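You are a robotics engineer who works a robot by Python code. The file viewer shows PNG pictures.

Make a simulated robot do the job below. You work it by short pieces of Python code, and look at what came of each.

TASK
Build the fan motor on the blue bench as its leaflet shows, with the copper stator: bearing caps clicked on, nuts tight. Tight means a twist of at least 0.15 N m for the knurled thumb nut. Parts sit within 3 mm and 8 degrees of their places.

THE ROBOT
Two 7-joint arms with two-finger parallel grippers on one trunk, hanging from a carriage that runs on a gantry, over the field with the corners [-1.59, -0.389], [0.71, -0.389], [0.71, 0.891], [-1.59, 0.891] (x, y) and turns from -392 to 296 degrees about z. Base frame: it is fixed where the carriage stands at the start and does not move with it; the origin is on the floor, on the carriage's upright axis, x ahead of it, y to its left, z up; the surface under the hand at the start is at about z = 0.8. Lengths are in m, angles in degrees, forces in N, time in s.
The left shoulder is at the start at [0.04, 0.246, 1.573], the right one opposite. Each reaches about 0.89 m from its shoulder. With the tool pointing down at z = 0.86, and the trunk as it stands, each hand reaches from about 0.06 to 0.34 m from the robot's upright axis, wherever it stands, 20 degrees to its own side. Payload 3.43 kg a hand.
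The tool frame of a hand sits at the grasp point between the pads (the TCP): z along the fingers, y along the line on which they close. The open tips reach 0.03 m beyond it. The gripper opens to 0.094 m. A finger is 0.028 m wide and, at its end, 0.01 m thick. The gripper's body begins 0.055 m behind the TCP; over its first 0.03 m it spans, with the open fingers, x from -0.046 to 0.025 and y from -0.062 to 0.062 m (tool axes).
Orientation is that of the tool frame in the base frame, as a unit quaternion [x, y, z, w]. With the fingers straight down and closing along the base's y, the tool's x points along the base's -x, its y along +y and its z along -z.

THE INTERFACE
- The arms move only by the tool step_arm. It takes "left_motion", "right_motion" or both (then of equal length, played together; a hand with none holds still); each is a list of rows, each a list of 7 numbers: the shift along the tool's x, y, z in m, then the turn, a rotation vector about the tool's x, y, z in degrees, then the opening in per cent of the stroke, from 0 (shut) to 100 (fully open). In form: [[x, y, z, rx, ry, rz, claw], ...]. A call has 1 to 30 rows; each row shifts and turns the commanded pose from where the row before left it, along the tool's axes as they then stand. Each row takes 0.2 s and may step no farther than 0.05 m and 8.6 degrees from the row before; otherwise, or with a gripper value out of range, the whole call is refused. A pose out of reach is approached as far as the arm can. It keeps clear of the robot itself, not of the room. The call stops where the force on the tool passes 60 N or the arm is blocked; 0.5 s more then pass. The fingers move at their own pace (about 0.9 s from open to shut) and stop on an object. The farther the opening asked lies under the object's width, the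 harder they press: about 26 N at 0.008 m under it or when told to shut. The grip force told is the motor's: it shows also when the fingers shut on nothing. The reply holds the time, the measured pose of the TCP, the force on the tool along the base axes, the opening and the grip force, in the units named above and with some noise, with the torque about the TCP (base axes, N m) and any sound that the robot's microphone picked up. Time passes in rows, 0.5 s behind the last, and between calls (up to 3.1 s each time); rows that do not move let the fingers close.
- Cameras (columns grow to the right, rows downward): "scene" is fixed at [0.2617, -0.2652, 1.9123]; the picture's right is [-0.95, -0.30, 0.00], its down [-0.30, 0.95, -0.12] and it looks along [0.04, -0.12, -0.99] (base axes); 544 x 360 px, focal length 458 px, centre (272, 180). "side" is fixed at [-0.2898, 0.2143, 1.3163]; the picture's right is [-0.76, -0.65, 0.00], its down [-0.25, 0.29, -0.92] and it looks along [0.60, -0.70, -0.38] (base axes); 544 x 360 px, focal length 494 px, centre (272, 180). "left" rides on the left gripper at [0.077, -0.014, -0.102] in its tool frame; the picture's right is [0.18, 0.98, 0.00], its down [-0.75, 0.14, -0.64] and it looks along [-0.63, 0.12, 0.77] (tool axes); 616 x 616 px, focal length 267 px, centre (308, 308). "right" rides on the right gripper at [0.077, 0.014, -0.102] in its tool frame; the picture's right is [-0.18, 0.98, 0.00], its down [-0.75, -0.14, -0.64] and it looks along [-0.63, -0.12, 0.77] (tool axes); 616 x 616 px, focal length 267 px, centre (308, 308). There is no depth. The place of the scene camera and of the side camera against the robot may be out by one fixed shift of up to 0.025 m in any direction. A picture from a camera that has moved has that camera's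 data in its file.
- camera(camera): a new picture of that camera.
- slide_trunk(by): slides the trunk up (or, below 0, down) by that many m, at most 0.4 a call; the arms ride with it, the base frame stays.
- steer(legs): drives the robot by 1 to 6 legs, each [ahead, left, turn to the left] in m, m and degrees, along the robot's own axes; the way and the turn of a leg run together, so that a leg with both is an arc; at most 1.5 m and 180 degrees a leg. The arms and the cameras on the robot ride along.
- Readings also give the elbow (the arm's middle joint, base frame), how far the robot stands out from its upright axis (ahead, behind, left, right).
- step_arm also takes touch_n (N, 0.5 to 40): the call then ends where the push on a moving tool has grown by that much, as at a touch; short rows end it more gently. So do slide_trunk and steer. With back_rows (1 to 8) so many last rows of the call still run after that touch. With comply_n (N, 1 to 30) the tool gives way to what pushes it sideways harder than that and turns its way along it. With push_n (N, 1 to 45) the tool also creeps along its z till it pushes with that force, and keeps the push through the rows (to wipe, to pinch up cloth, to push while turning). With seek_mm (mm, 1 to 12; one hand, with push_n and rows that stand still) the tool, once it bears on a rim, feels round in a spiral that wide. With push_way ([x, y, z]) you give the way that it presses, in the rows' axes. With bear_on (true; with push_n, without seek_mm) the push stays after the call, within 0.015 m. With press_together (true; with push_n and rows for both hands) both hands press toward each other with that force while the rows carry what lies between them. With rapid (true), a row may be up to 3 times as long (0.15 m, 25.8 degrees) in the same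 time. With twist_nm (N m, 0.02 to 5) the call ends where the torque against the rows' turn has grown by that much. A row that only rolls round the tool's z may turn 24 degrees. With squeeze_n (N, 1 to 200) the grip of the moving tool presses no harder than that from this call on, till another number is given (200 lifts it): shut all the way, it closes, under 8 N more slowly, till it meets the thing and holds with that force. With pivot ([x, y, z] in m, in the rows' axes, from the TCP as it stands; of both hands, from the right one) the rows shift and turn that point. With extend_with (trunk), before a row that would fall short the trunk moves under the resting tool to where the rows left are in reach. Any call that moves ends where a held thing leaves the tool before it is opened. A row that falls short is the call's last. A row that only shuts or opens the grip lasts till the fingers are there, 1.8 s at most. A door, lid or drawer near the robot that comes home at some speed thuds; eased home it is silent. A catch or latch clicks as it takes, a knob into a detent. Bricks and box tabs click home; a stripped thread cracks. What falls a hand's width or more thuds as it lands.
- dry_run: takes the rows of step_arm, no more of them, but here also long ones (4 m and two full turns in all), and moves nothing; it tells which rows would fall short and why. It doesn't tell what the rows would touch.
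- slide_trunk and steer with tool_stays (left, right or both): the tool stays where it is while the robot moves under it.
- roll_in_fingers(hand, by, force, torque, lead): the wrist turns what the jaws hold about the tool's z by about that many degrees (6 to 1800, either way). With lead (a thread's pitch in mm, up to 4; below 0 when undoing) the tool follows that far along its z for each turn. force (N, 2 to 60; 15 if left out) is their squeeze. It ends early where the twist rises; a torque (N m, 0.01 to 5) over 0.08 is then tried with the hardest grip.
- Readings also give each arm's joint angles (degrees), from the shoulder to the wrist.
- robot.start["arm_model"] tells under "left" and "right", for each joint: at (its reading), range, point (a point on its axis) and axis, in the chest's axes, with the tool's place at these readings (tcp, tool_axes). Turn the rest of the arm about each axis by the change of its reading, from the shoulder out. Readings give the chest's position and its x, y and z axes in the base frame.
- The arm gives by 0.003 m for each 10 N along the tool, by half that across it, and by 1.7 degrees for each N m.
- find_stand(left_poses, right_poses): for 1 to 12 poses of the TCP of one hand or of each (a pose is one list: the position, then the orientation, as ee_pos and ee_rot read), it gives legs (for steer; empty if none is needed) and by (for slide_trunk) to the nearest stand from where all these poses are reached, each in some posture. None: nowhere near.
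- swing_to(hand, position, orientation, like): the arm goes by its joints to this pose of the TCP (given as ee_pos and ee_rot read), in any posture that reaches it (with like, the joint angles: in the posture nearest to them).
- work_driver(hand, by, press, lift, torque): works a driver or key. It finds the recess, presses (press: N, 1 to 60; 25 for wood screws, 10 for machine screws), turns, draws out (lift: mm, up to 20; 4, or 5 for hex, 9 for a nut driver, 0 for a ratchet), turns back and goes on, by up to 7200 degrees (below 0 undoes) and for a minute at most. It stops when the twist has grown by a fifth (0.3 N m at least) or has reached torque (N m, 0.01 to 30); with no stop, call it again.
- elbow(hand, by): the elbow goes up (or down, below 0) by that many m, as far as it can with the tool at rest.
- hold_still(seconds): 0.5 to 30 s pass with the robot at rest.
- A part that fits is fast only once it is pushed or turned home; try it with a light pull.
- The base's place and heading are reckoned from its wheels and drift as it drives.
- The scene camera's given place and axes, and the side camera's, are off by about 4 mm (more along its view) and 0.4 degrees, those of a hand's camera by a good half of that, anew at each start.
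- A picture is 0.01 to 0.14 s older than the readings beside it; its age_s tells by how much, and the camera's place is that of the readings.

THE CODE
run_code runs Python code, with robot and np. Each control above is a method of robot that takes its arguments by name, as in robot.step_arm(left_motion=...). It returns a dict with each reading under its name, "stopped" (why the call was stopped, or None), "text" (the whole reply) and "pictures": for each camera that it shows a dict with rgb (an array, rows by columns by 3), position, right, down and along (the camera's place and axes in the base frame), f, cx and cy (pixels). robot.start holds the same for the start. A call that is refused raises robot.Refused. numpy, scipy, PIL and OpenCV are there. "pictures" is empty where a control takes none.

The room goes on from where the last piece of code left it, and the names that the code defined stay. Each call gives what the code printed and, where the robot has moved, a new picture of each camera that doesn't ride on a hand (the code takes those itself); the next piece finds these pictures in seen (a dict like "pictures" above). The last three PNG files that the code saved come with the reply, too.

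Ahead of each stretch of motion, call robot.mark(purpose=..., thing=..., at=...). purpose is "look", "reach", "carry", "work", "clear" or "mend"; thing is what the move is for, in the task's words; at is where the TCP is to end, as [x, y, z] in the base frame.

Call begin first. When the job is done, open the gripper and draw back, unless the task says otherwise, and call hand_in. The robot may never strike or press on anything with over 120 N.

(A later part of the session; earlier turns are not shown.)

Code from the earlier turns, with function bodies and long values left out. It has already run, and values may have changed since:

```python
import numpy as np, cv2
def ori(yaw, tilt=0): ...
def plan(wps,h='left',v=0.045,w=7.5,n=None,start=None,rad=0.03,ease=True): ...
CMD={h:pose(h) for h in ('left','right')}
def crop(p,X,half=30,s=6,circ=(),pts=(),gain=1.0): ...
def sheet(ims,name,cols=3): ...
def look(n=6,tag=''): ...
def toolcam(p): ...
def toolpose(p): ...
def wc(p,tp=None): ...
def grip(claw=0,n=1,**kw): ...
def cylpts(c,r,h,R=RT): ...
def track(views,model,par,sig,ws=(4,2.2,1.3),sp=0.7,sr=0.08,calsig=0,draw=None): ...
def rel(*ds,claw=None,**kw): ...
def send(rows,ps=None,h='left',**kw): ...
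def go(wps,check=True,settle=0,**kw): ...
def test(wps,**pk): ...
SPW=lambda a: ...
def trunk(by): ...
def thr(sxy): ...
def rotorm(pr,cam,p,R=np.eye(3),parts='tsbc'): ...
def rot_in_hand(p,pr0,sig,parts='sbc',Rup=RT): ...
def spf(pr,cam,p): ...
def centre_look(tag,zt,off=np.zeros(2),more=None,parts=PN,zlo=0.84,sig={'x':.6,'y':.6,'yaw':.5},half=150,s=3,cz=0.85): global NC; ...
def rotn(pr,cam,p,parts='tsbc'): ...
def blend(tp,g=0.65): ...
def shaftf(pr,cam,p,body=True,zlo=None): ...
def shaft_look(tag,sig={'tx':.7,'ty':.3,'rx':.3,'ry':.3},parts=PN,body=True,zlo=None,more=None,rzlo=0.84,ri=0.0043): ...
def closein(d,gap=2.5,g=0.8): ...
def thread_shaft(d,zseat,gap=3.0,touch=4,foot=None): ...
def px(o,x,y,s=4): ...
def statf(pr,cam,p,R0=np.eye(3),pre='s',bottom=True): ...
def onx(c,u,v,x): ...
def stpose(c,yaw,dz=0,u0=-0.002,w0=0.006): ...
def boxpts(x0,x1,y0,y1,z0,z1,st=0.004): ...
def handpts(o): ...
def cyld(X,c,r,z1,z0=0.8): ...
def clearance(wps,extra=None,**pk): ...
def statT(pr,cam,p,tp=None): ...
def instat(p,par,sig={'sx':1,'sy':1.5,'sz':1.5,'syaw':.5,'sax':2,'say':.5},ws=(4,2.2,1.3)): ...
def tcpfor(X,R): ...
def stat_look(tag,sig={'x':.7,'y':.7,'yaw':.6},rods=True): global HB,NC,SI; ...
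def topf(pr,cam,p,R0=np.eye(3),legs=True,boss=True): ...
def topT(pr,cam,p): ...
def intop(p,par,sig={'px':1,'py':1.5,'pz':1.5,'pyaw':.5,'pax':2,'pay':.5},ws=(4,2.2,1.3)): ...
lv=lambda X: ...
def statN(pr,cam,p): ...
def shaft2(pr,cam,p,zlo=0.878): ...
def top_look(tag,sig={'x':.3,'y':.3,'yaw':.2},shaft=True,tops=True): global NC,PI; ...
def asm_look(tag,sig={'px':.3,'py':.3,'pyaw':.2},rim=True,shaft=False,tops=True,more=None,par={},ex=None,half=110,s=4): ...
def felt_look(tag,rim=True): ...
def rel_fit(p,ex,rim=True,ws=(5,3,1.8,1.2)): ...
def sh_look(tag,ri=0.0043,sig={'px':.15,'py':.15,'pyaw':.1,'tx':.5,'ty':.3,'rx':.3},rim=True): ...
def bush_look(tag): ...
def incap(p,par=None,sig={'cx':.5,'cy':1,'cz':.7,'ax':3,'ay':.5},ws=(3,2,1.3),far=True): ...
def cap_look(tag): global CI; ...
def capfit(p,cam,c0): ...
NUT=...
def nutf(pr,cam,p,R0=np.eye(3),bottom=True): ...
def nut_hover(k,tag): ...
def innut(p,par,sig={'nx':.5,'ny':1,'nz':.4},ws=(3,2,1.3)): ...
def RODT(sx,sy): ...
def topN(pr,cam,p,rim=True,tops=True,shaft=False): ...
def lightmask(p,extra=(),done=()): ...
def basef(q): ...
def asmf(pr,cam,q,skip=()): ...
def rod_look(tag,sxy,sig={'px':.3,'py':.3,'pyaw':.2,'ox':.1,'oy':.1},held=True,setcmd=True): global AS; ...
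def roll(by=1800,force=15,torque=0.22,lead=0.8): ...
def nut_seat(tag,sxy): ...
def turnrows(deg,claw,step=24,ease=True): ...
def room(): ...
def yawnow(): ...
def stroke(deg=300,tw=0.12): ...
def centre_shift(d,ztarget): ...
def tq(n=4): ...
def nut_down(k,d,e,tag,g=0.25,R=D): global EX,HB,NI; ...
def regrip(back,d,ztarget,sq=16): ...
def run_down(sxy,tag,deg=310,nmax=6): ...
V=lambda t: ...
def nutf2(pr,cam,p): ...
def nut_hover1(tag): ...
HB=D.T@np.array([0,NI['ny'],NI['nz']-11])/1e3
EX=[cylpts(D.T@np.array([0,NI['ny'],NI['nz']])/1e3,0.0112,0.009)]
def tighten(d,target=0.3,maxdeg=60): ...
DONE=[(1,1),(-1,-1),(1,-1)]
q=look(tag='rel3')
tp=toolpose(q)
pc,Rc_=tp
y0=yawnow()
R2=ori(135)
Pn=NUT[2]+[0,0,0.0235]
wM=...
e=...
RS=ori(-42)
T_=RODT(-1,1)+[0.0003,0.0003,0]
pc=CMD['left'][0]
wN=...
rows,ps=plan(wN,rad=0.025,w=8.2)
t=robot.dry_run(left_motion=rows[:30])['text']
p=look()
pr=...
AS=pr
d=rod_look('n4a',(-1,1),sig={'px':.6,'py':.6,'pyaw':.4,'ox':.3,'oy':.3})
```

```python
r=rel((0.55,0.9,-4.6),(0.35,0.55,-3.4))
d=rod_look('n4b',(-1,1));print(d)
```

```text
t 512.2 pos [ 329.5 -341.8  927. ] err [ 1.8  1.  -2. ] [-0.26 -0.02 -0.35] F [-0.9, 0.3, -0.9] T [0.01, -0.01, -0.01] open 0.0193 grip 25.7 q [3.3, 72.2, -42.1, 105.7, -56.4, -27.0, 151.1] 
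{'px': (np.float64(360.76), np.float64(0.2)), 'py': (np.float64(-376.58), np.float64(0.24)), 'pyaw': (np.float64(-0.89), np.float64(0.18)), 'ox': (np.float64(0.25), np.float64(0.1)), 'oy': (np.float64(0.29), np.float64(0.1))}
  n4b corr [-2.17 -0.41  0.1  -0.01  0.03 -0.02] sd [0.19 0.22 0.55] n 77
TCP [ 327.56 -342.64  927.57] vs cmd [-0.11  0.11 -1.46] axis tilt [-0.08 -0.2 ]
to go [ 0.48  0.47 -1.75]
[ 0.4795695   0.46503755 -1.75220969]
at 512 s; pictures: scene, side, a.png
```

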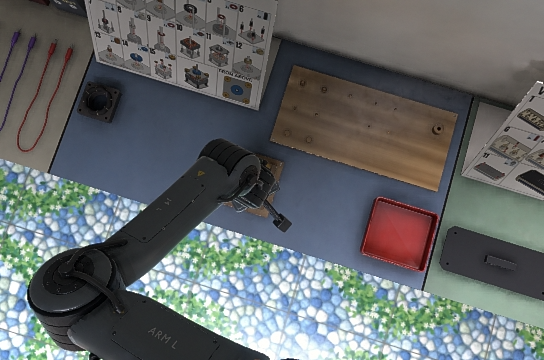

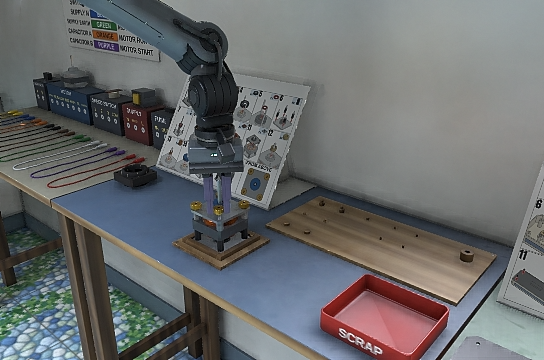

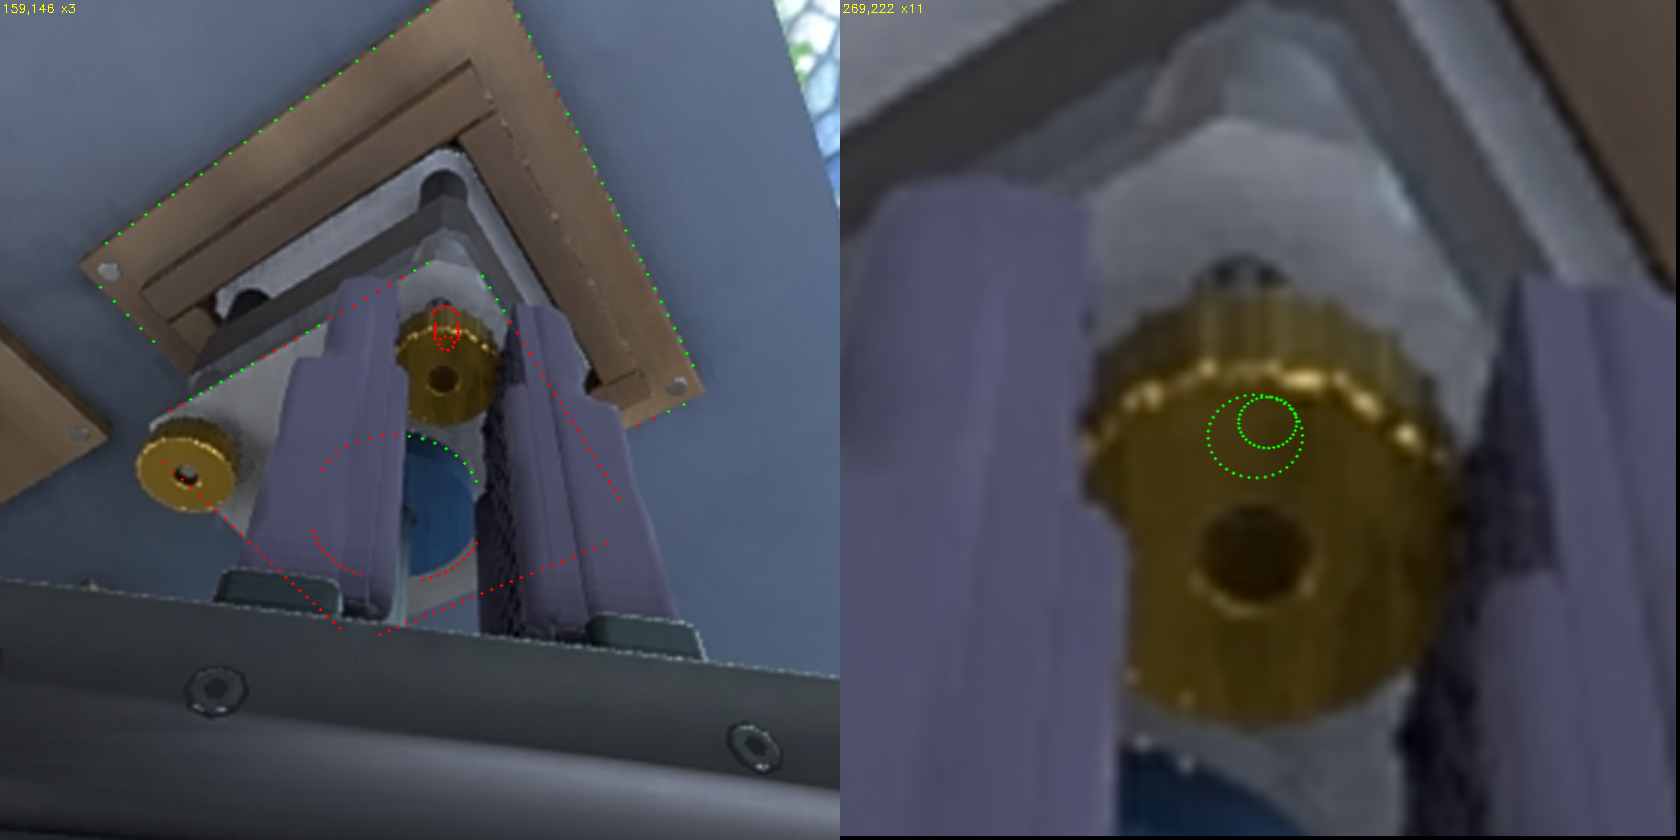

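```python
r=rel(*[(0,0,-1.3)]*9,touch_n=3)
print(r['stopped'])
d=rod_look('n4c',(-1,1));print(d)
print(robot.dry_run(left_motion=turnrows(310,0))['text'][:300]);print(room())
```

```text
t 514.5 pos [ 326.2 -341.7  919.8] err [0. 0. 0.] [-0.21  0.08 -0.71] F [1.2, -0.9, -3.2] T [0.04, 0.0, -0.08] open 0.0189 grip 26.1 q [3.1, 71.1, -42.5, 104.5, -55.6, -27.5, 149.8] STOP
   > stopped in row 9 (left hand): the force on the tool changed by as much as was asked; the commanded pose now lies on the row's line, as far along as the tool got
stopped in row 9 (left hand): the force on the tool changed by as much as was asked; the commanded pose now lies on the row's line, as far along as the tool got
{'px': (np.float64(360.85), np.float64(0.22)), 'py': (np.float64(-376.56), np.float64(0.25)), 'pyaw': (np.float64(-0.86), np.float64(0.19)), 'ox': (np.float64(0.25), np.float64(0.1)), 'oy': (np.float64(0.29), np.float64(0.1))}
  n4c corr [-0.57  0.07  0.    0.   -0.   -0.01] sd [0.19 0.22 0.59] n 70
TCP [ 326.22 -341.96  919.02] vs cmd [ 0.02 -0.26 -0.78] axis tilt [-0.14 -0.21]
to go [ 1.94 -0.21  6.8 ]
[ 1.9358131  -0.20616362  6.79515098]
every row is in reach
[330.0, -20.0]
at 515 s; pictures: scene, side, a.png
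```

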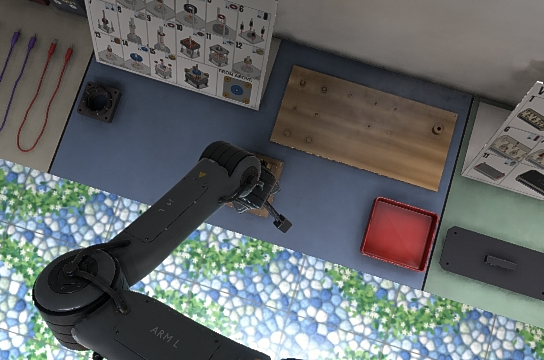

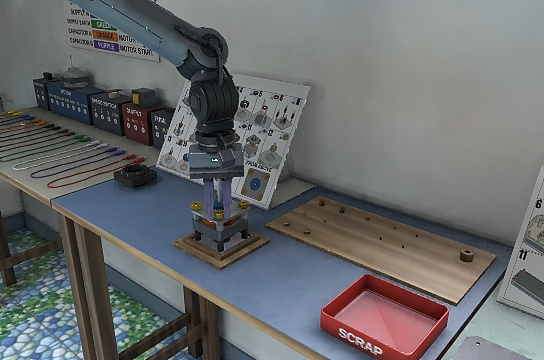

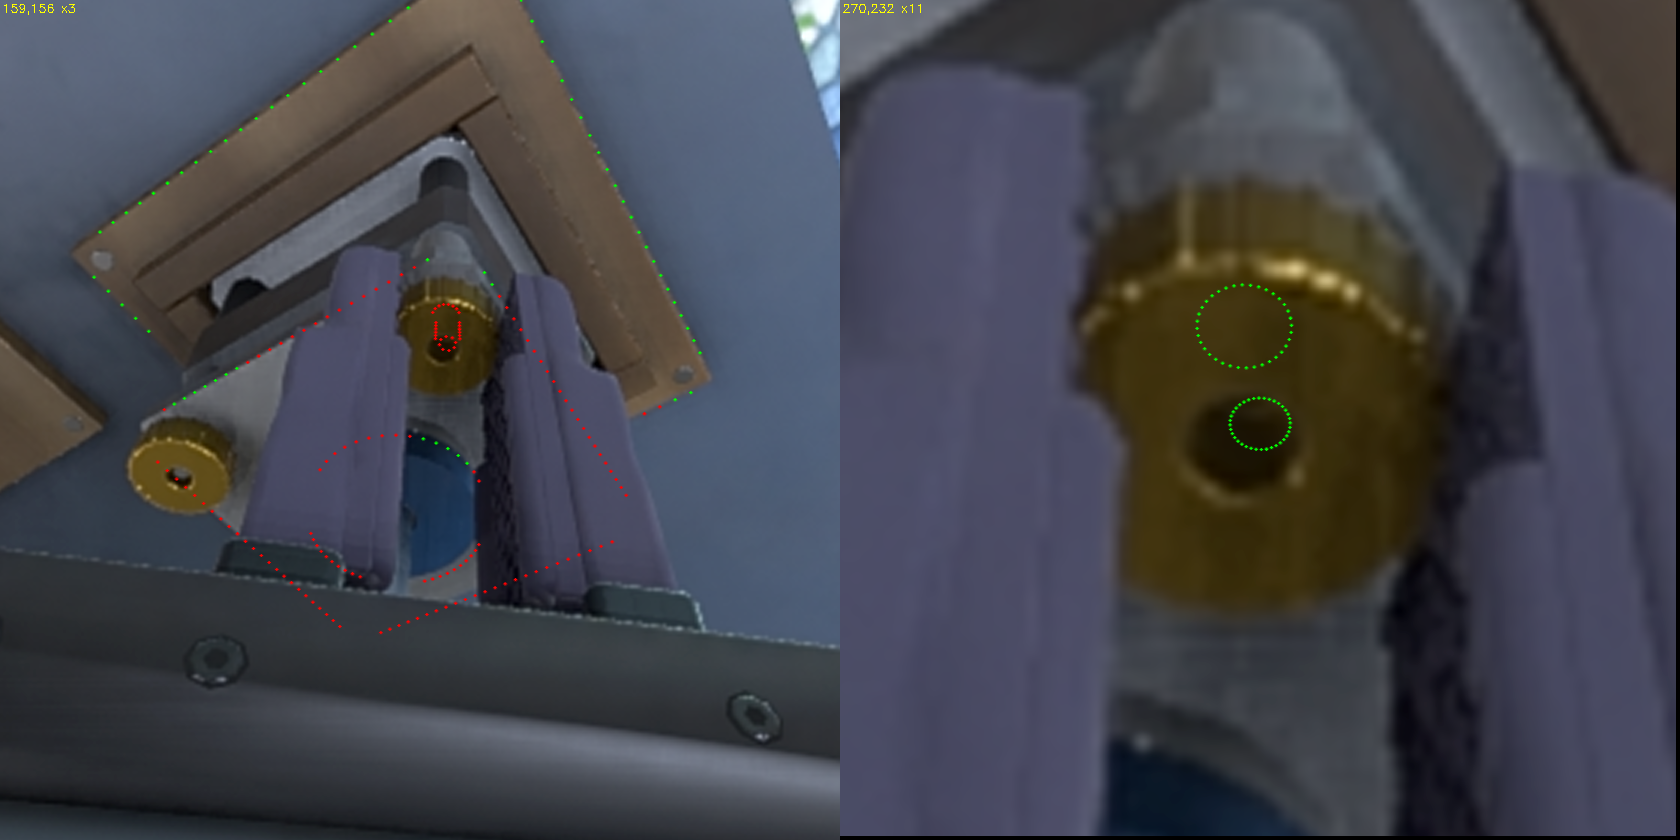

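```python
robot.mark(purpose='work',thing='knurled thumb nut',at=[0.327,-0.3425,0.9147])
r,tot=run_down((-1,1),'n4r')
print(r['stopped'],tot,room())
```

```text
t 518.2 pos [ 326.5 -342.2  918.4] err [0. 0. 0.] [0. 0. 0.] F [-2.1, -0.3, 3.4] T [-0.01, -0.01, 0.05] open 0.0189 grip 15.6 q [24.0, 74.8, -69.0, 104.9, -49.3, -23.5, -155.5] 
{'px': (np.float64(359.15), np.float64(0.21)), 'py': (np.float64(-376.56), np.float64(0.24)), 'pyaw': (np.float64(-0.86), np.float64(0.25))}
  n4r0 corr [-1.76  0.27  0.33  0.    0.05 -0.01] sd [0.18 0.25 0.32] n 115
TCP [ 325.93 -342.32  918.88] vs cmd [-0.57 -0.12  0.48] axis tilt [-0.47 -0.05]
to go [ 0.56 -0.53  6.94]
>>> stroke 0 turned 309 total 309 room [20.0, -350.0]
t 523.4 pos [ 327.3 -342.3  916.6] err [ 1.   0.4 -1.2] [-0.15 -0.24  0.15] F [-0.2, -0.3, 0.1] T [0.03, 0.01, -0.01] open 0.0193 grip 15.0 q [-0.8, 69.0, -37.0, 103.5, -57.2, -28.9, 148.8] 
t 527.1 pos [ 327.1 -342.6  915.2] err [0. 0. 0.] [0. 0. 0.] F [-0.8, 0.6, 4.0] T [0.01, 0.01, 0.0] open 0.019 grip 13.8 q [22.5, 74.2, -67.4, 104.2, -49.5, -24.0, -156.1] 
{'px': (np.float64(358.8), np.float64(0.2)), 'py': (np.float64(-376.67), np.float64(0.24)), 'pyaw': (np.float64(-0.87), np.float64(0.24))}
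  n4r1 corr [-1.91  0.14  0.56 -0.    0.03 -0.01] sd [0.17 0.24 0.3 ] n 113
TCP [ 326.51 -342.39  915.73] vs cmd [-0.59  0.21  0.53] axis tilt [-0.18 -0.04]
to go [-0.55 -0.56 10.09]
>>> stroke 1 turned 310 total 620 room [10.0, -350.0]
t 531.8 pos [ 326.6 -342.2  915.1] err [ 0.5  0.6 -1.5] [-0.21 -0.03  0.26] F [-0.7, 1.1, -0.3] T [-0.01, 0.02, 0.03] open 0.0197 grip 13.9 q [-3.4, 67.8, -33.4, 103.3, -58.0, -29.6, 147.5] 
t 535.6 pos [ 328.1 -341.   913.7] err [0. 0. 0.] [0. 0. 0.] F [-0.6, -0.7, 3.3] T [-0.01, 0.0, 0.03] open 0.0188 grip 15.7 q [21.3, 73.9, -66.0, 104.1, -49.7, -24.3, -156.6] 
{'px': (np.float64(358.83), np.float64(0.2)), 'py': (np.float64(-376.5), np.float64(0.24)), 'pyaw': (np.float64(-0.88), np.float64(0.24))}
  n4r2 corr [-2.32 -0.3   1.22 -0.    0.02 -0.02] sd [0.17 0.24 0.32] n 114
TCP [ 326.13 -342.34  914.38] vs cmd [-1.97 -1.34  0.68] axis tilt [-0.26 -0.08]
to go [-0.09 -0.41 11.44]
>>> stroke 2 turned 310 total 930 room [10.0, -350.0]
t 540.4 pos [ 328.2 -343.6  914.9] err [ 2.1 -1.  -0.9] [-0.05 -0.44  0.12] F [0.1, -0.1, -0.1] T [0.0, 0.02, 0.03] open 0.0195 grip 14.1 q [-4.7, 66.6, -31.2, 102.9, -59.0, -30.8, 146.6] 
t 544.1 pos [ 328.2 -342.1  913.1] err [0. 0. 0.] [0. 0. 0.] F [0.0, 0.4, 3.3] T [0.06, -0.02, 0.03] open 0.0187 grip 14.4 q [20.7, 73.6, -65.4, 103.9, -49.7, -25.0, -156.9] 
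{'px': (np.float64(358.84), np.float64(0.2)), 'py': (np.float64(-376.62), np.float64(0.24)), 'pyaw': (np.float64(-0.94), np.float64(0.24))}
  n4r3 corr [-2.52 -0.04  0.22 -0.01  0.03  0.01] sd [0.17 0.24 0.3 ] n 113
TCP [ 326.31 -342.23  914.15] vs cmd [-1.89 -0.13  1.05] axis tilt [ 0.26 -0.13]
to go [-0.55 -0.58 11.66]
>>> stroke 3 turned 310 total 1240 room [10.0, -350.0]
t 549.1 pos [ 327.9 -342.1  913.1] err [ 2.   0.5 -2.1] [-0.02  0.14  0.46] F [-0.8, -0.8, 0.3] T [-0.01, 0.0, -0.02] open 0.0195 grip 14.2 q [-6.1, 65.7, -28.9, 102.6, -59.8, -31.1, 145.8] 
t 552.3 pos [ 327.9 -343.2  912.5] err [0. 0. 0.] [0. 0. 0.] F [0.0, 0.4, 0.1] T [-0.04, 0.0, 0.02] open 0.019 grip 13.2 q [13.7, 72.5, -56.6, 103.6, -51.8, -26.1, -74.0] STOP
   > stopped in row 12 (left hand): the torque grew by the amount asked; the commanded pose is now the measured one
{'px': (np.float64(359.64), np.float64(0.21)), 'py': (np.float64(-376.37), np.float64(0.14)), 'pyaw': (np.float64(-0.9), np.float64(0.17))}
  n4r4 corr [-1.82  0.41  0.28  0.01  0.    0.02] sd [0.21 0.15 0.21] n 118
TCP [ 327.04 -342.72  913.4 ] vs cmd [-0.86  0.48  0.9 ] axis tilt [ 0.27 -0.13]
to go [ 0.22 -0.48 12.42]
>>> stroke 4 turned 226 total 1467 room [100.0, -270.0]
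stopped in row 12 (left hand): the torque grew by the amount asked; the commanded pose is now the measured one 1466.5803683905851 [100.0, -270.0]
at 552 s; pictures: scene, side, a.png
```

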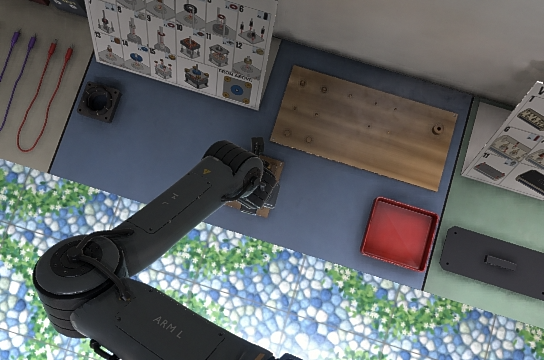

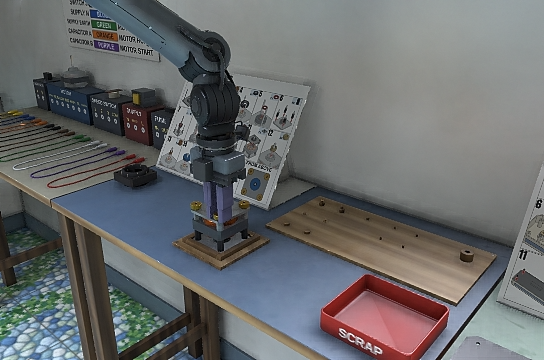

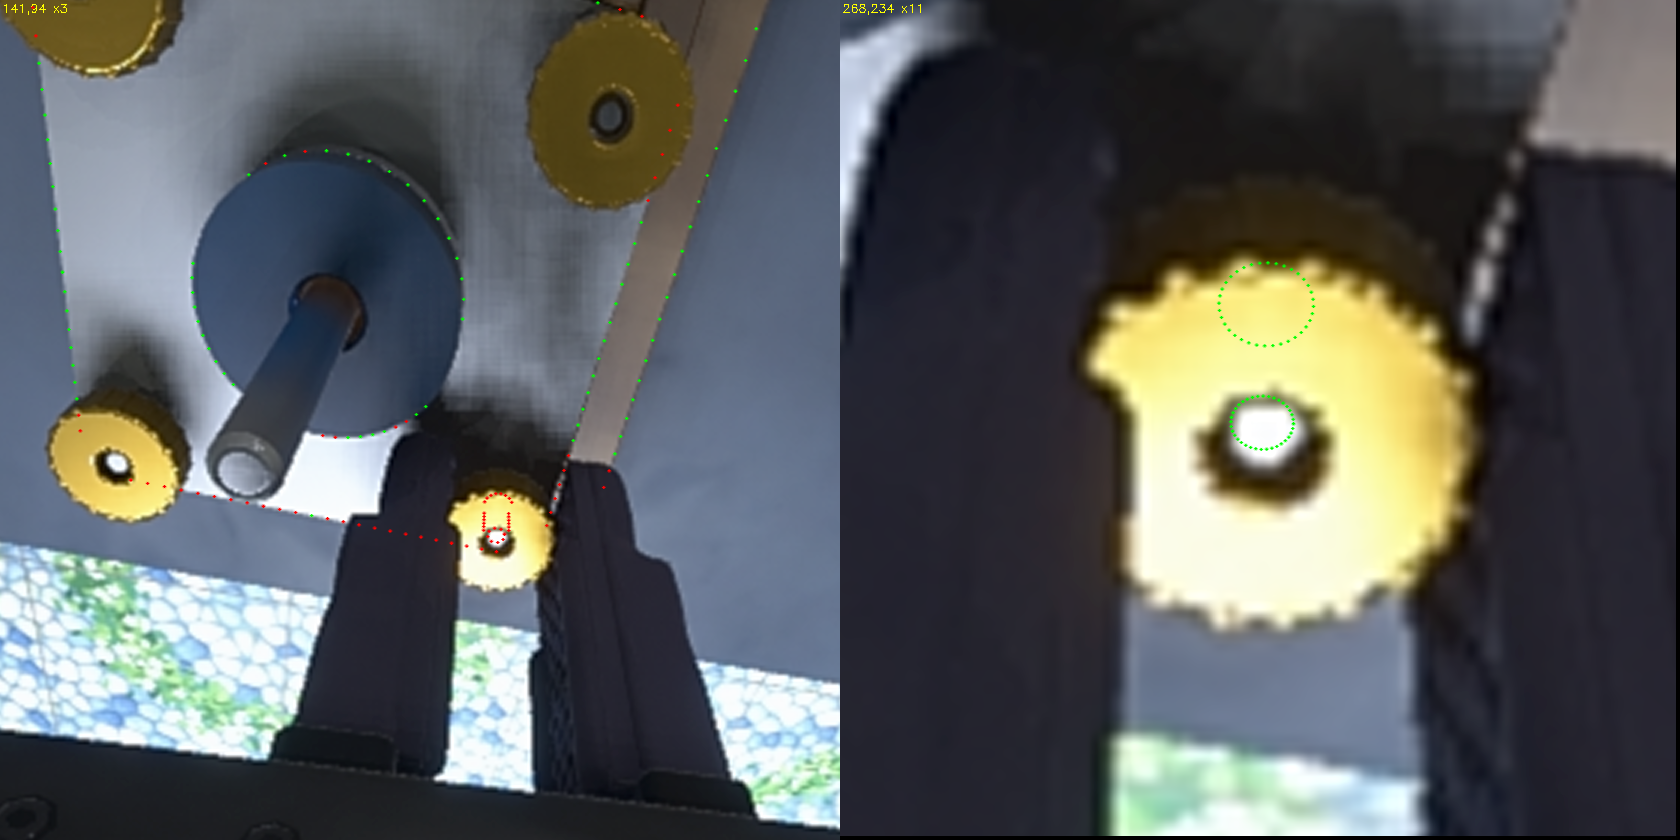

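```python
d=np.array([0.22,-0.48,0]);tighten(d,0.28,maxdeg=75)
```

```text
t 556.1 pos [ 327.7 -343.3  912.5] err [0. 0. 0.] [0. 0. 0.] F [0.6, 0.5, -0.2] T [0.02, -0.03, 0.0] open 0.0185 grip 26.0 q [15.1, 72.7, -58.3, 103.6, -51.4, -25.9, -91.5] STOP
   > stopped in row 8 (left hand): the torque grew by the amount asked; the commanded pose is now the measured one
turned 17.7 stopped in row 8 (left hand): the torque grew by the amount asked; the commanded pose is now the measured one
t 556.9 pos [ 327.7 -343.3  912.5] err [0. 0. 0.] [-0.17  0.03  0.53] F [-1.4, 0.5, 1.2] T [-0.01, -0.01, 0.22] open 0.0185 grip 26.1 q [15.2, 72.7, -58.5, 103.6, -51.3, -25.8, -93.4] 
HELD TORQUE [-0.01, -0.01, 0.22] [0.11, 0.32, 0.31] z 0.9125 yaw 72.02056043386175 [80.0, -290.0]
at 557 s; pictures: scene, side, a.png
```

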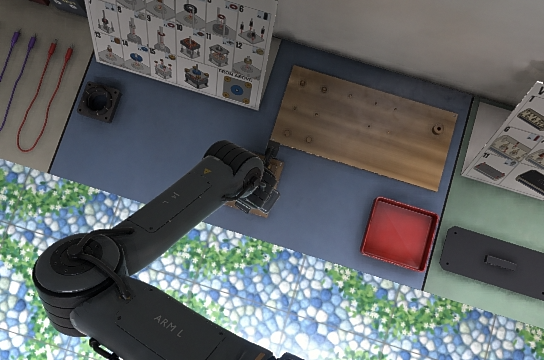

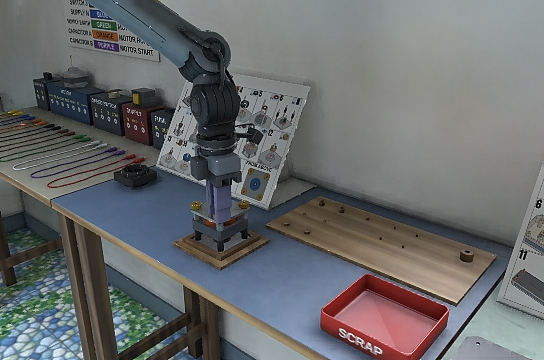

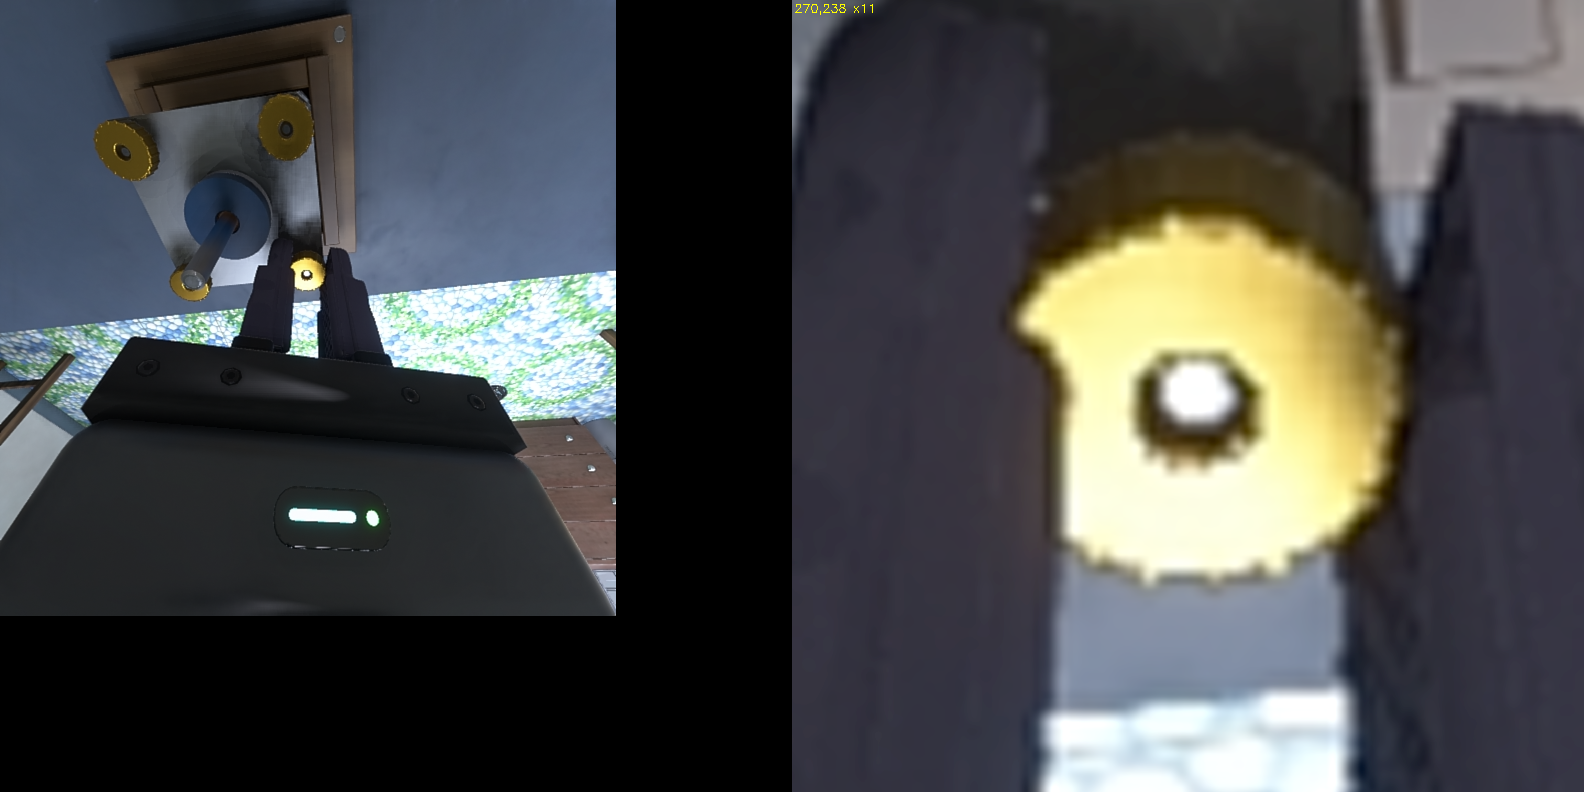

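```python
r=send([[0,0,0,0,0,2.0,0]]*3+[[0,0,0,0,0,0,0]]*2,None)
print(r['text'])
```

```text
t 558.0 pos [ 327.8 -343.1  912.5] err [0.1 0.2 0. ] [-0.27 -0.02  0.93] F [1.5, -1.8, -0.1] T [-0.04, 0.03, 0.34] open 0.0184 grip 26.2 q [15.4, 72.9, -59.0, 103.8, -50.8, -25.7, -99.1] 
time: 558.0
left_ee_pos: [0.3278, -0.3431, 0.9125]
left_ee_rot: [-0.548, 0.837, -0.004, 0.0]
left_wrist_force: [1.5, -1.8, -0.1]
left_mean force: [0.23, -1.46, 0.31]
left_ft_torque: [-0.04, 0.03, 0.34]
left_opening: 0.0184
left_grasp_force: 26.2
left_joint angles: [15.4, 72.9, -59.0, 103.8, -50.8, -25.7, -99.1]
left_elbow: [0.4627, -0.1503, 1.3459]
right_ee_pos: [-0.4076, -0.3781, 1.0654]
right_ee_rot: [0.689, 0.704, -0.12, 0.126]
right_wrist_force: [-0.2, -0.1, 0.0]
right_mean force: [0.05, -0.32, -0.12]
right_ft_torque: [0.01, 0.01, -0.01]
right_opening: 0.0937
right_grasp_force: 0.1
right_joint angles: [2.1, 76.1, -33.0, 138.7, -61.1, -46.2, 128.0]
right_elbow: [-0.6732, -0.1538, 1.3691]
left joints allow a turn about the tool's z of: [70.0, -290.0]
trunk travel left (down, up): [-0.616, 0.165]
robot x, y, heading: [-0.1019, -0.0694, -88.7]
stands out: [0.381, 0.094, 0.636, 0.648]
chest position: [-0.102, -0.0723, 1.4638]
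chest axes: [[0.0205, -0.9998, 0.0002], [0.9998, 0.0205, 0.0001], [-0.0001, 0.0002, 1.0]]
at 558 s; pictures: scene, side
```

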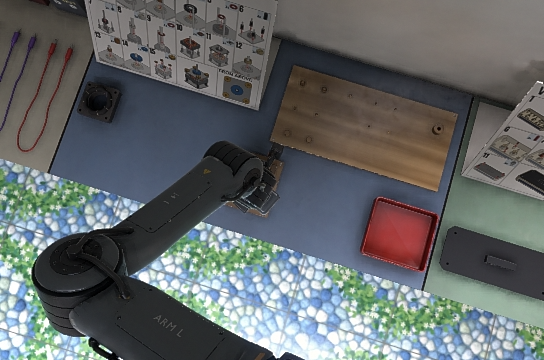

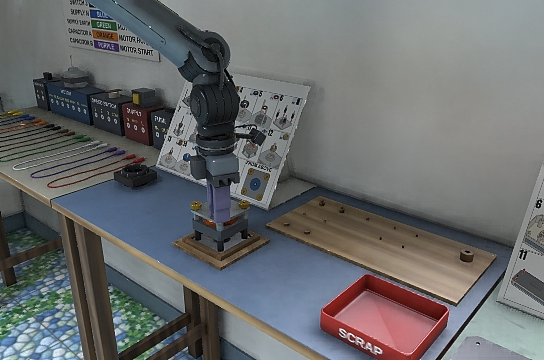

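```python
DONE.append((-1,1))
robot.mark(purpose='clear',thing='knurled thumb nut',at=[0.31,-0.26,1.06])
r=grip(24)
p=look(tag='rel4');CMD['left']=toolpose(p);print(CMD['left'][0],yawnow())
sheet([p['rgb'],crop(toolcam(p),[0,0,0.022],50,6,gain=1.3)],'a.png',2)
```

```text
t 559.0 pos [ 328.1 -341.6  912.3] err [ 0.4  1.7 -0.2] [-0.27 -0.02  0.27] F [-0.5, -0.1, 0.7] T [0.02, 0.01, 0.01] open 0.023 grip 0.0 q [15.5, 72.9, -59.1, 103.8, -50.8, -25.7, -99.7] 
[ 0.32796945 -0.34235405  0.91181888] 65.75872828747363
at 559 s; pictures: scene, side, a.png
```

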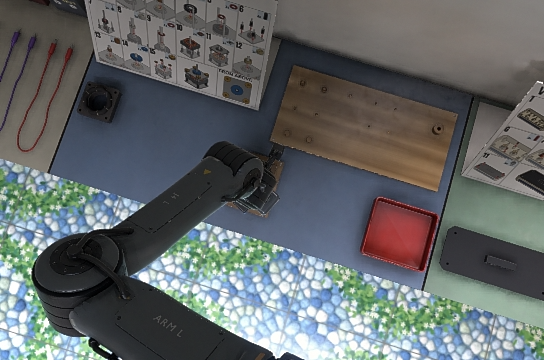

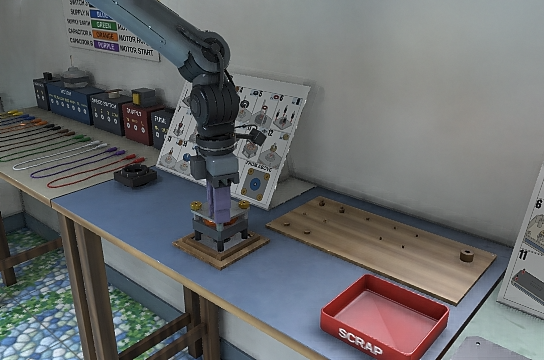

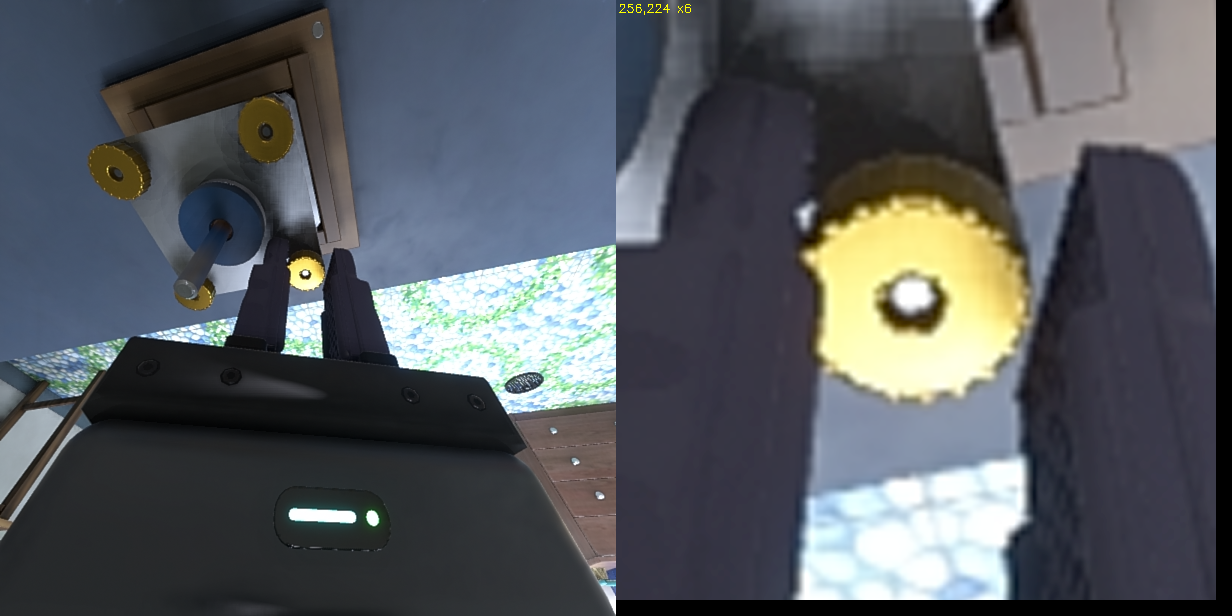

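```python
p0,Rc=CMD['left']
w=[(p0+np.array([-0.0005,0.0005,0.038]),None,24),(np.array([0.322,-0.328,0.99]),None,40),(np.array([0.31,-0.26,1.06]),None,100)]
r=go(w,v=0.028,rad=0.02)
p=look(tag='final')
sheet([p['rgb'],crop(wc(p) if False else p,[0.36,-0.376,0.87],75,7,gain=1.2)],'a.png',2)
```

```text
t 561.2 pos [ 309.9 -261.5 1059. ] err [-0.1 -1.5 -1. ] [ 0.12 -0.28  0.05] F [0.5, 0.4, -0.3] T [-0.02, 0.03, 0.01] open 0.0938 grip 0.0 q [14.9, 99.3, -57.6, 137.0, -52.1, -22.8, -82.0]
at 561 s; pictures: scene, side
```

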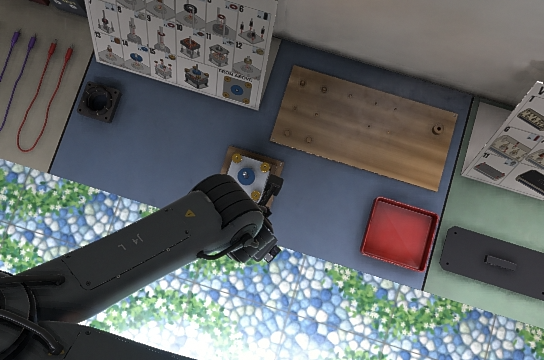

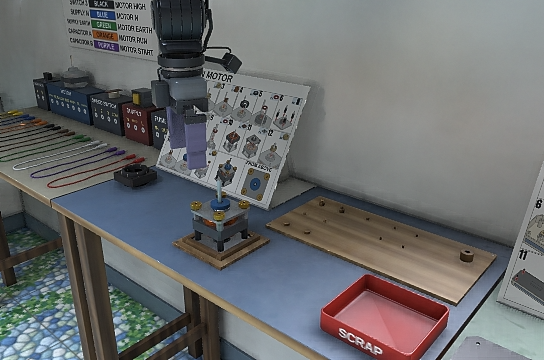

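```python
from PIL import Image
ph=robot.camera(camera='left')['pictures']['left']
def avg(c,n=6):
    return np.mean([robot.camera(camera=c)['pictures'][c]['rgb'].astype(float) for _ in range(n)],0).astype(np.uint8)
sd=avg('side');sc=avg('scene');hl=avg('left',4)
def proj(c,X):
    v=np.array(X)-np.array(c['position']);z=v@np.array(c['along'])
    return c['cx']+c['f']*(v@np.array(c['right']))/z, c['cy']+c['f']*(v@np.array(c['down']))/z
u,v=proj(ph,[0.36,-0.376,0.87]);print(u,v)
A=Image.fromarray(hl).crop((int(u-80),int(v-80),int(u+80),int(v+80))).resize((800,800),Image.LANCZOS)
B=Image.fromarray(sd).crop((165,165,275,275)).resize((800,800),Image.LANCZOS)
S=Image.new('RGB',(1600,800));S.paste(A,(0,0));S.paste(B,(800,0));S.save('final1.png')
st=robot.start['pictures']
S=Image.new('RGB',(1632,1080))
for i,(a,b) in enumerate(((st['scene']['rgb'],sc),(st['side']['rgb'],sd))):
    S.paste(Image.fromarray(np.asarray(a,np.uint8)).resize((816,540),Image.LANCZOS),(0,540*i));S.paste(Image.fromarray(b).resize((816,540),Image.LANCZOS),(816,540*i))
S.save('final2.png')
```

```text
215.24324006858114 48.99199302018013
at 561 s; pictures: final1.png, final2.png
```

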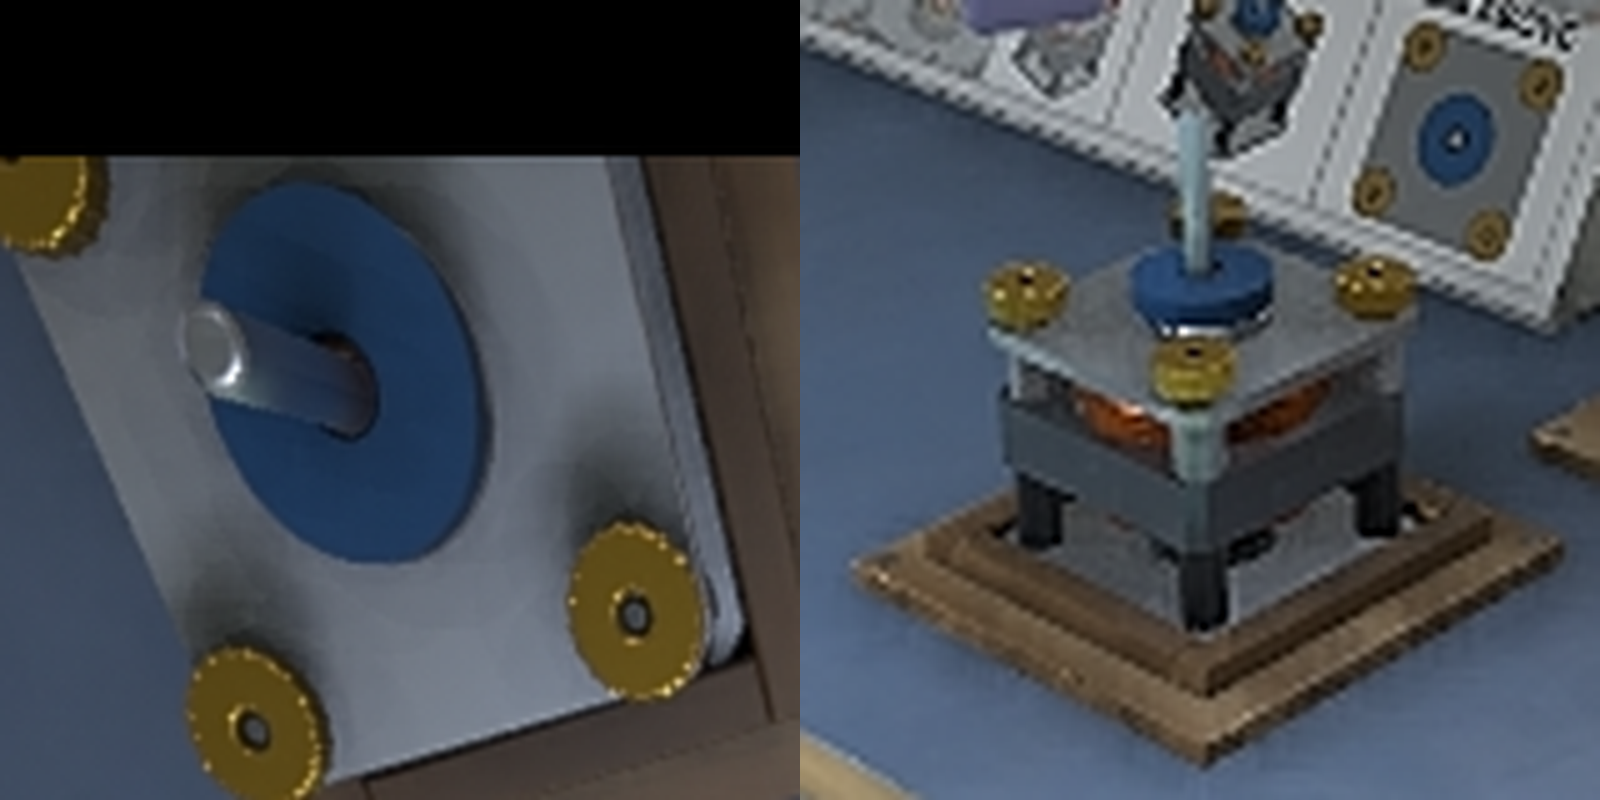

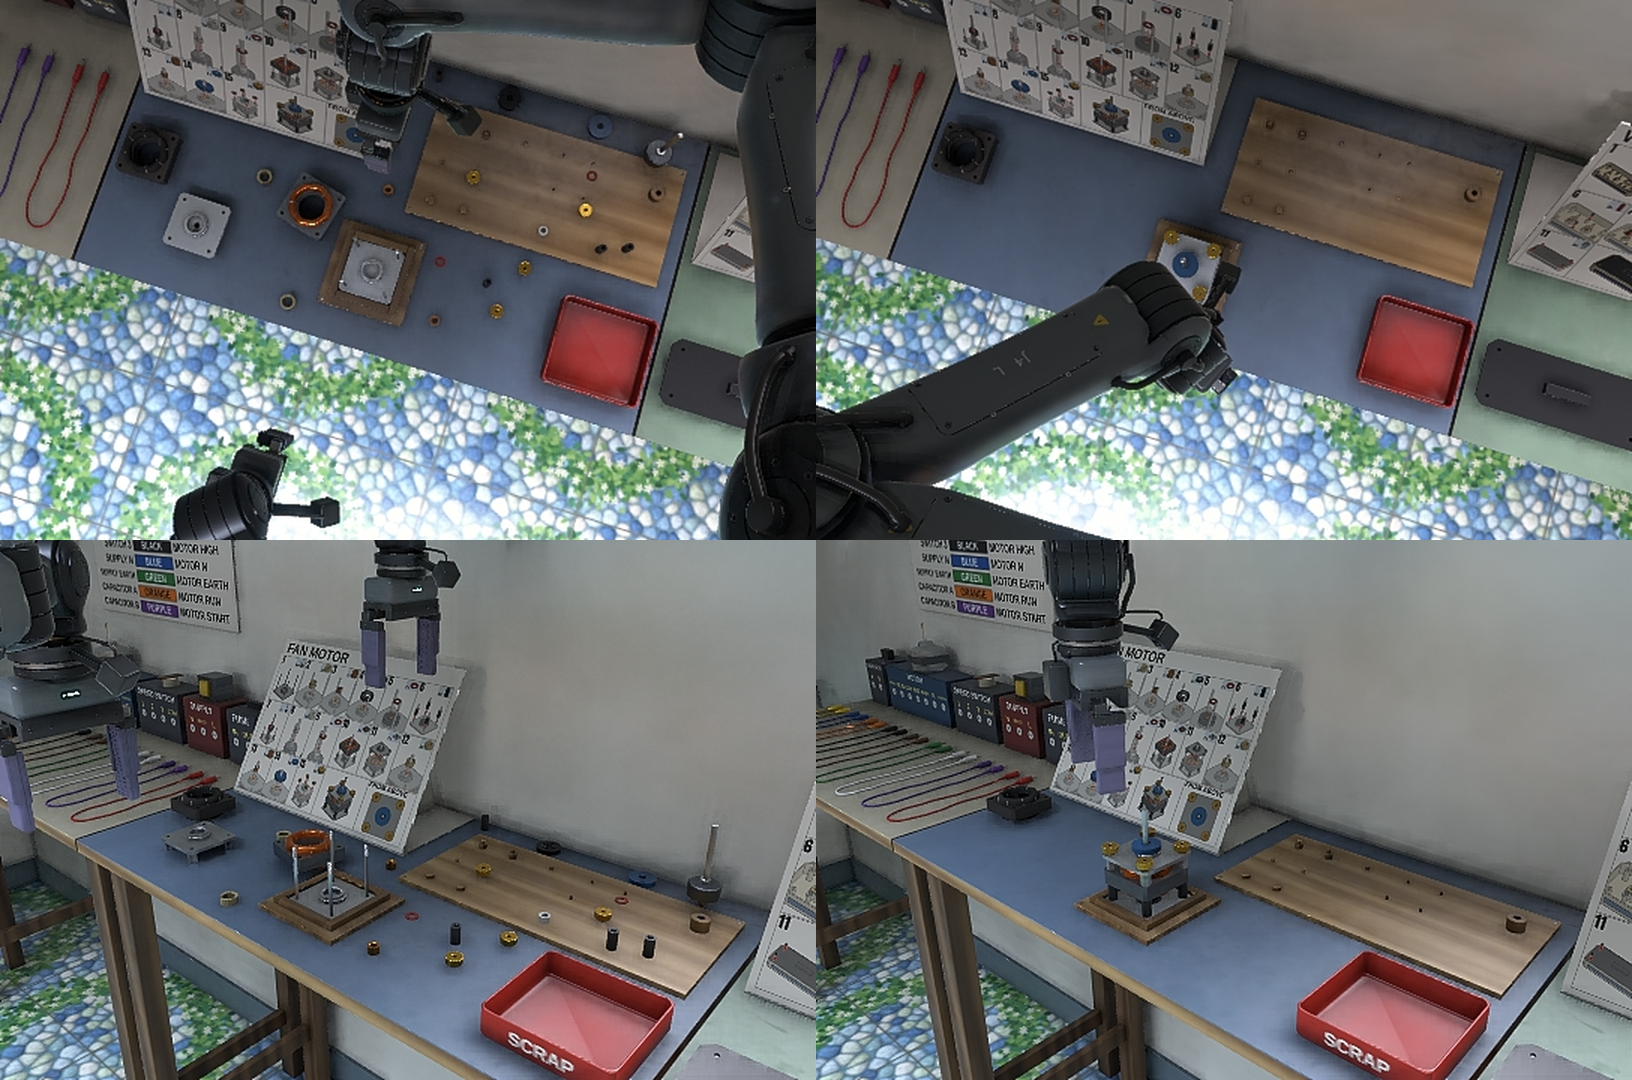

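Request:
hand_in()

```text
Handed in.
```

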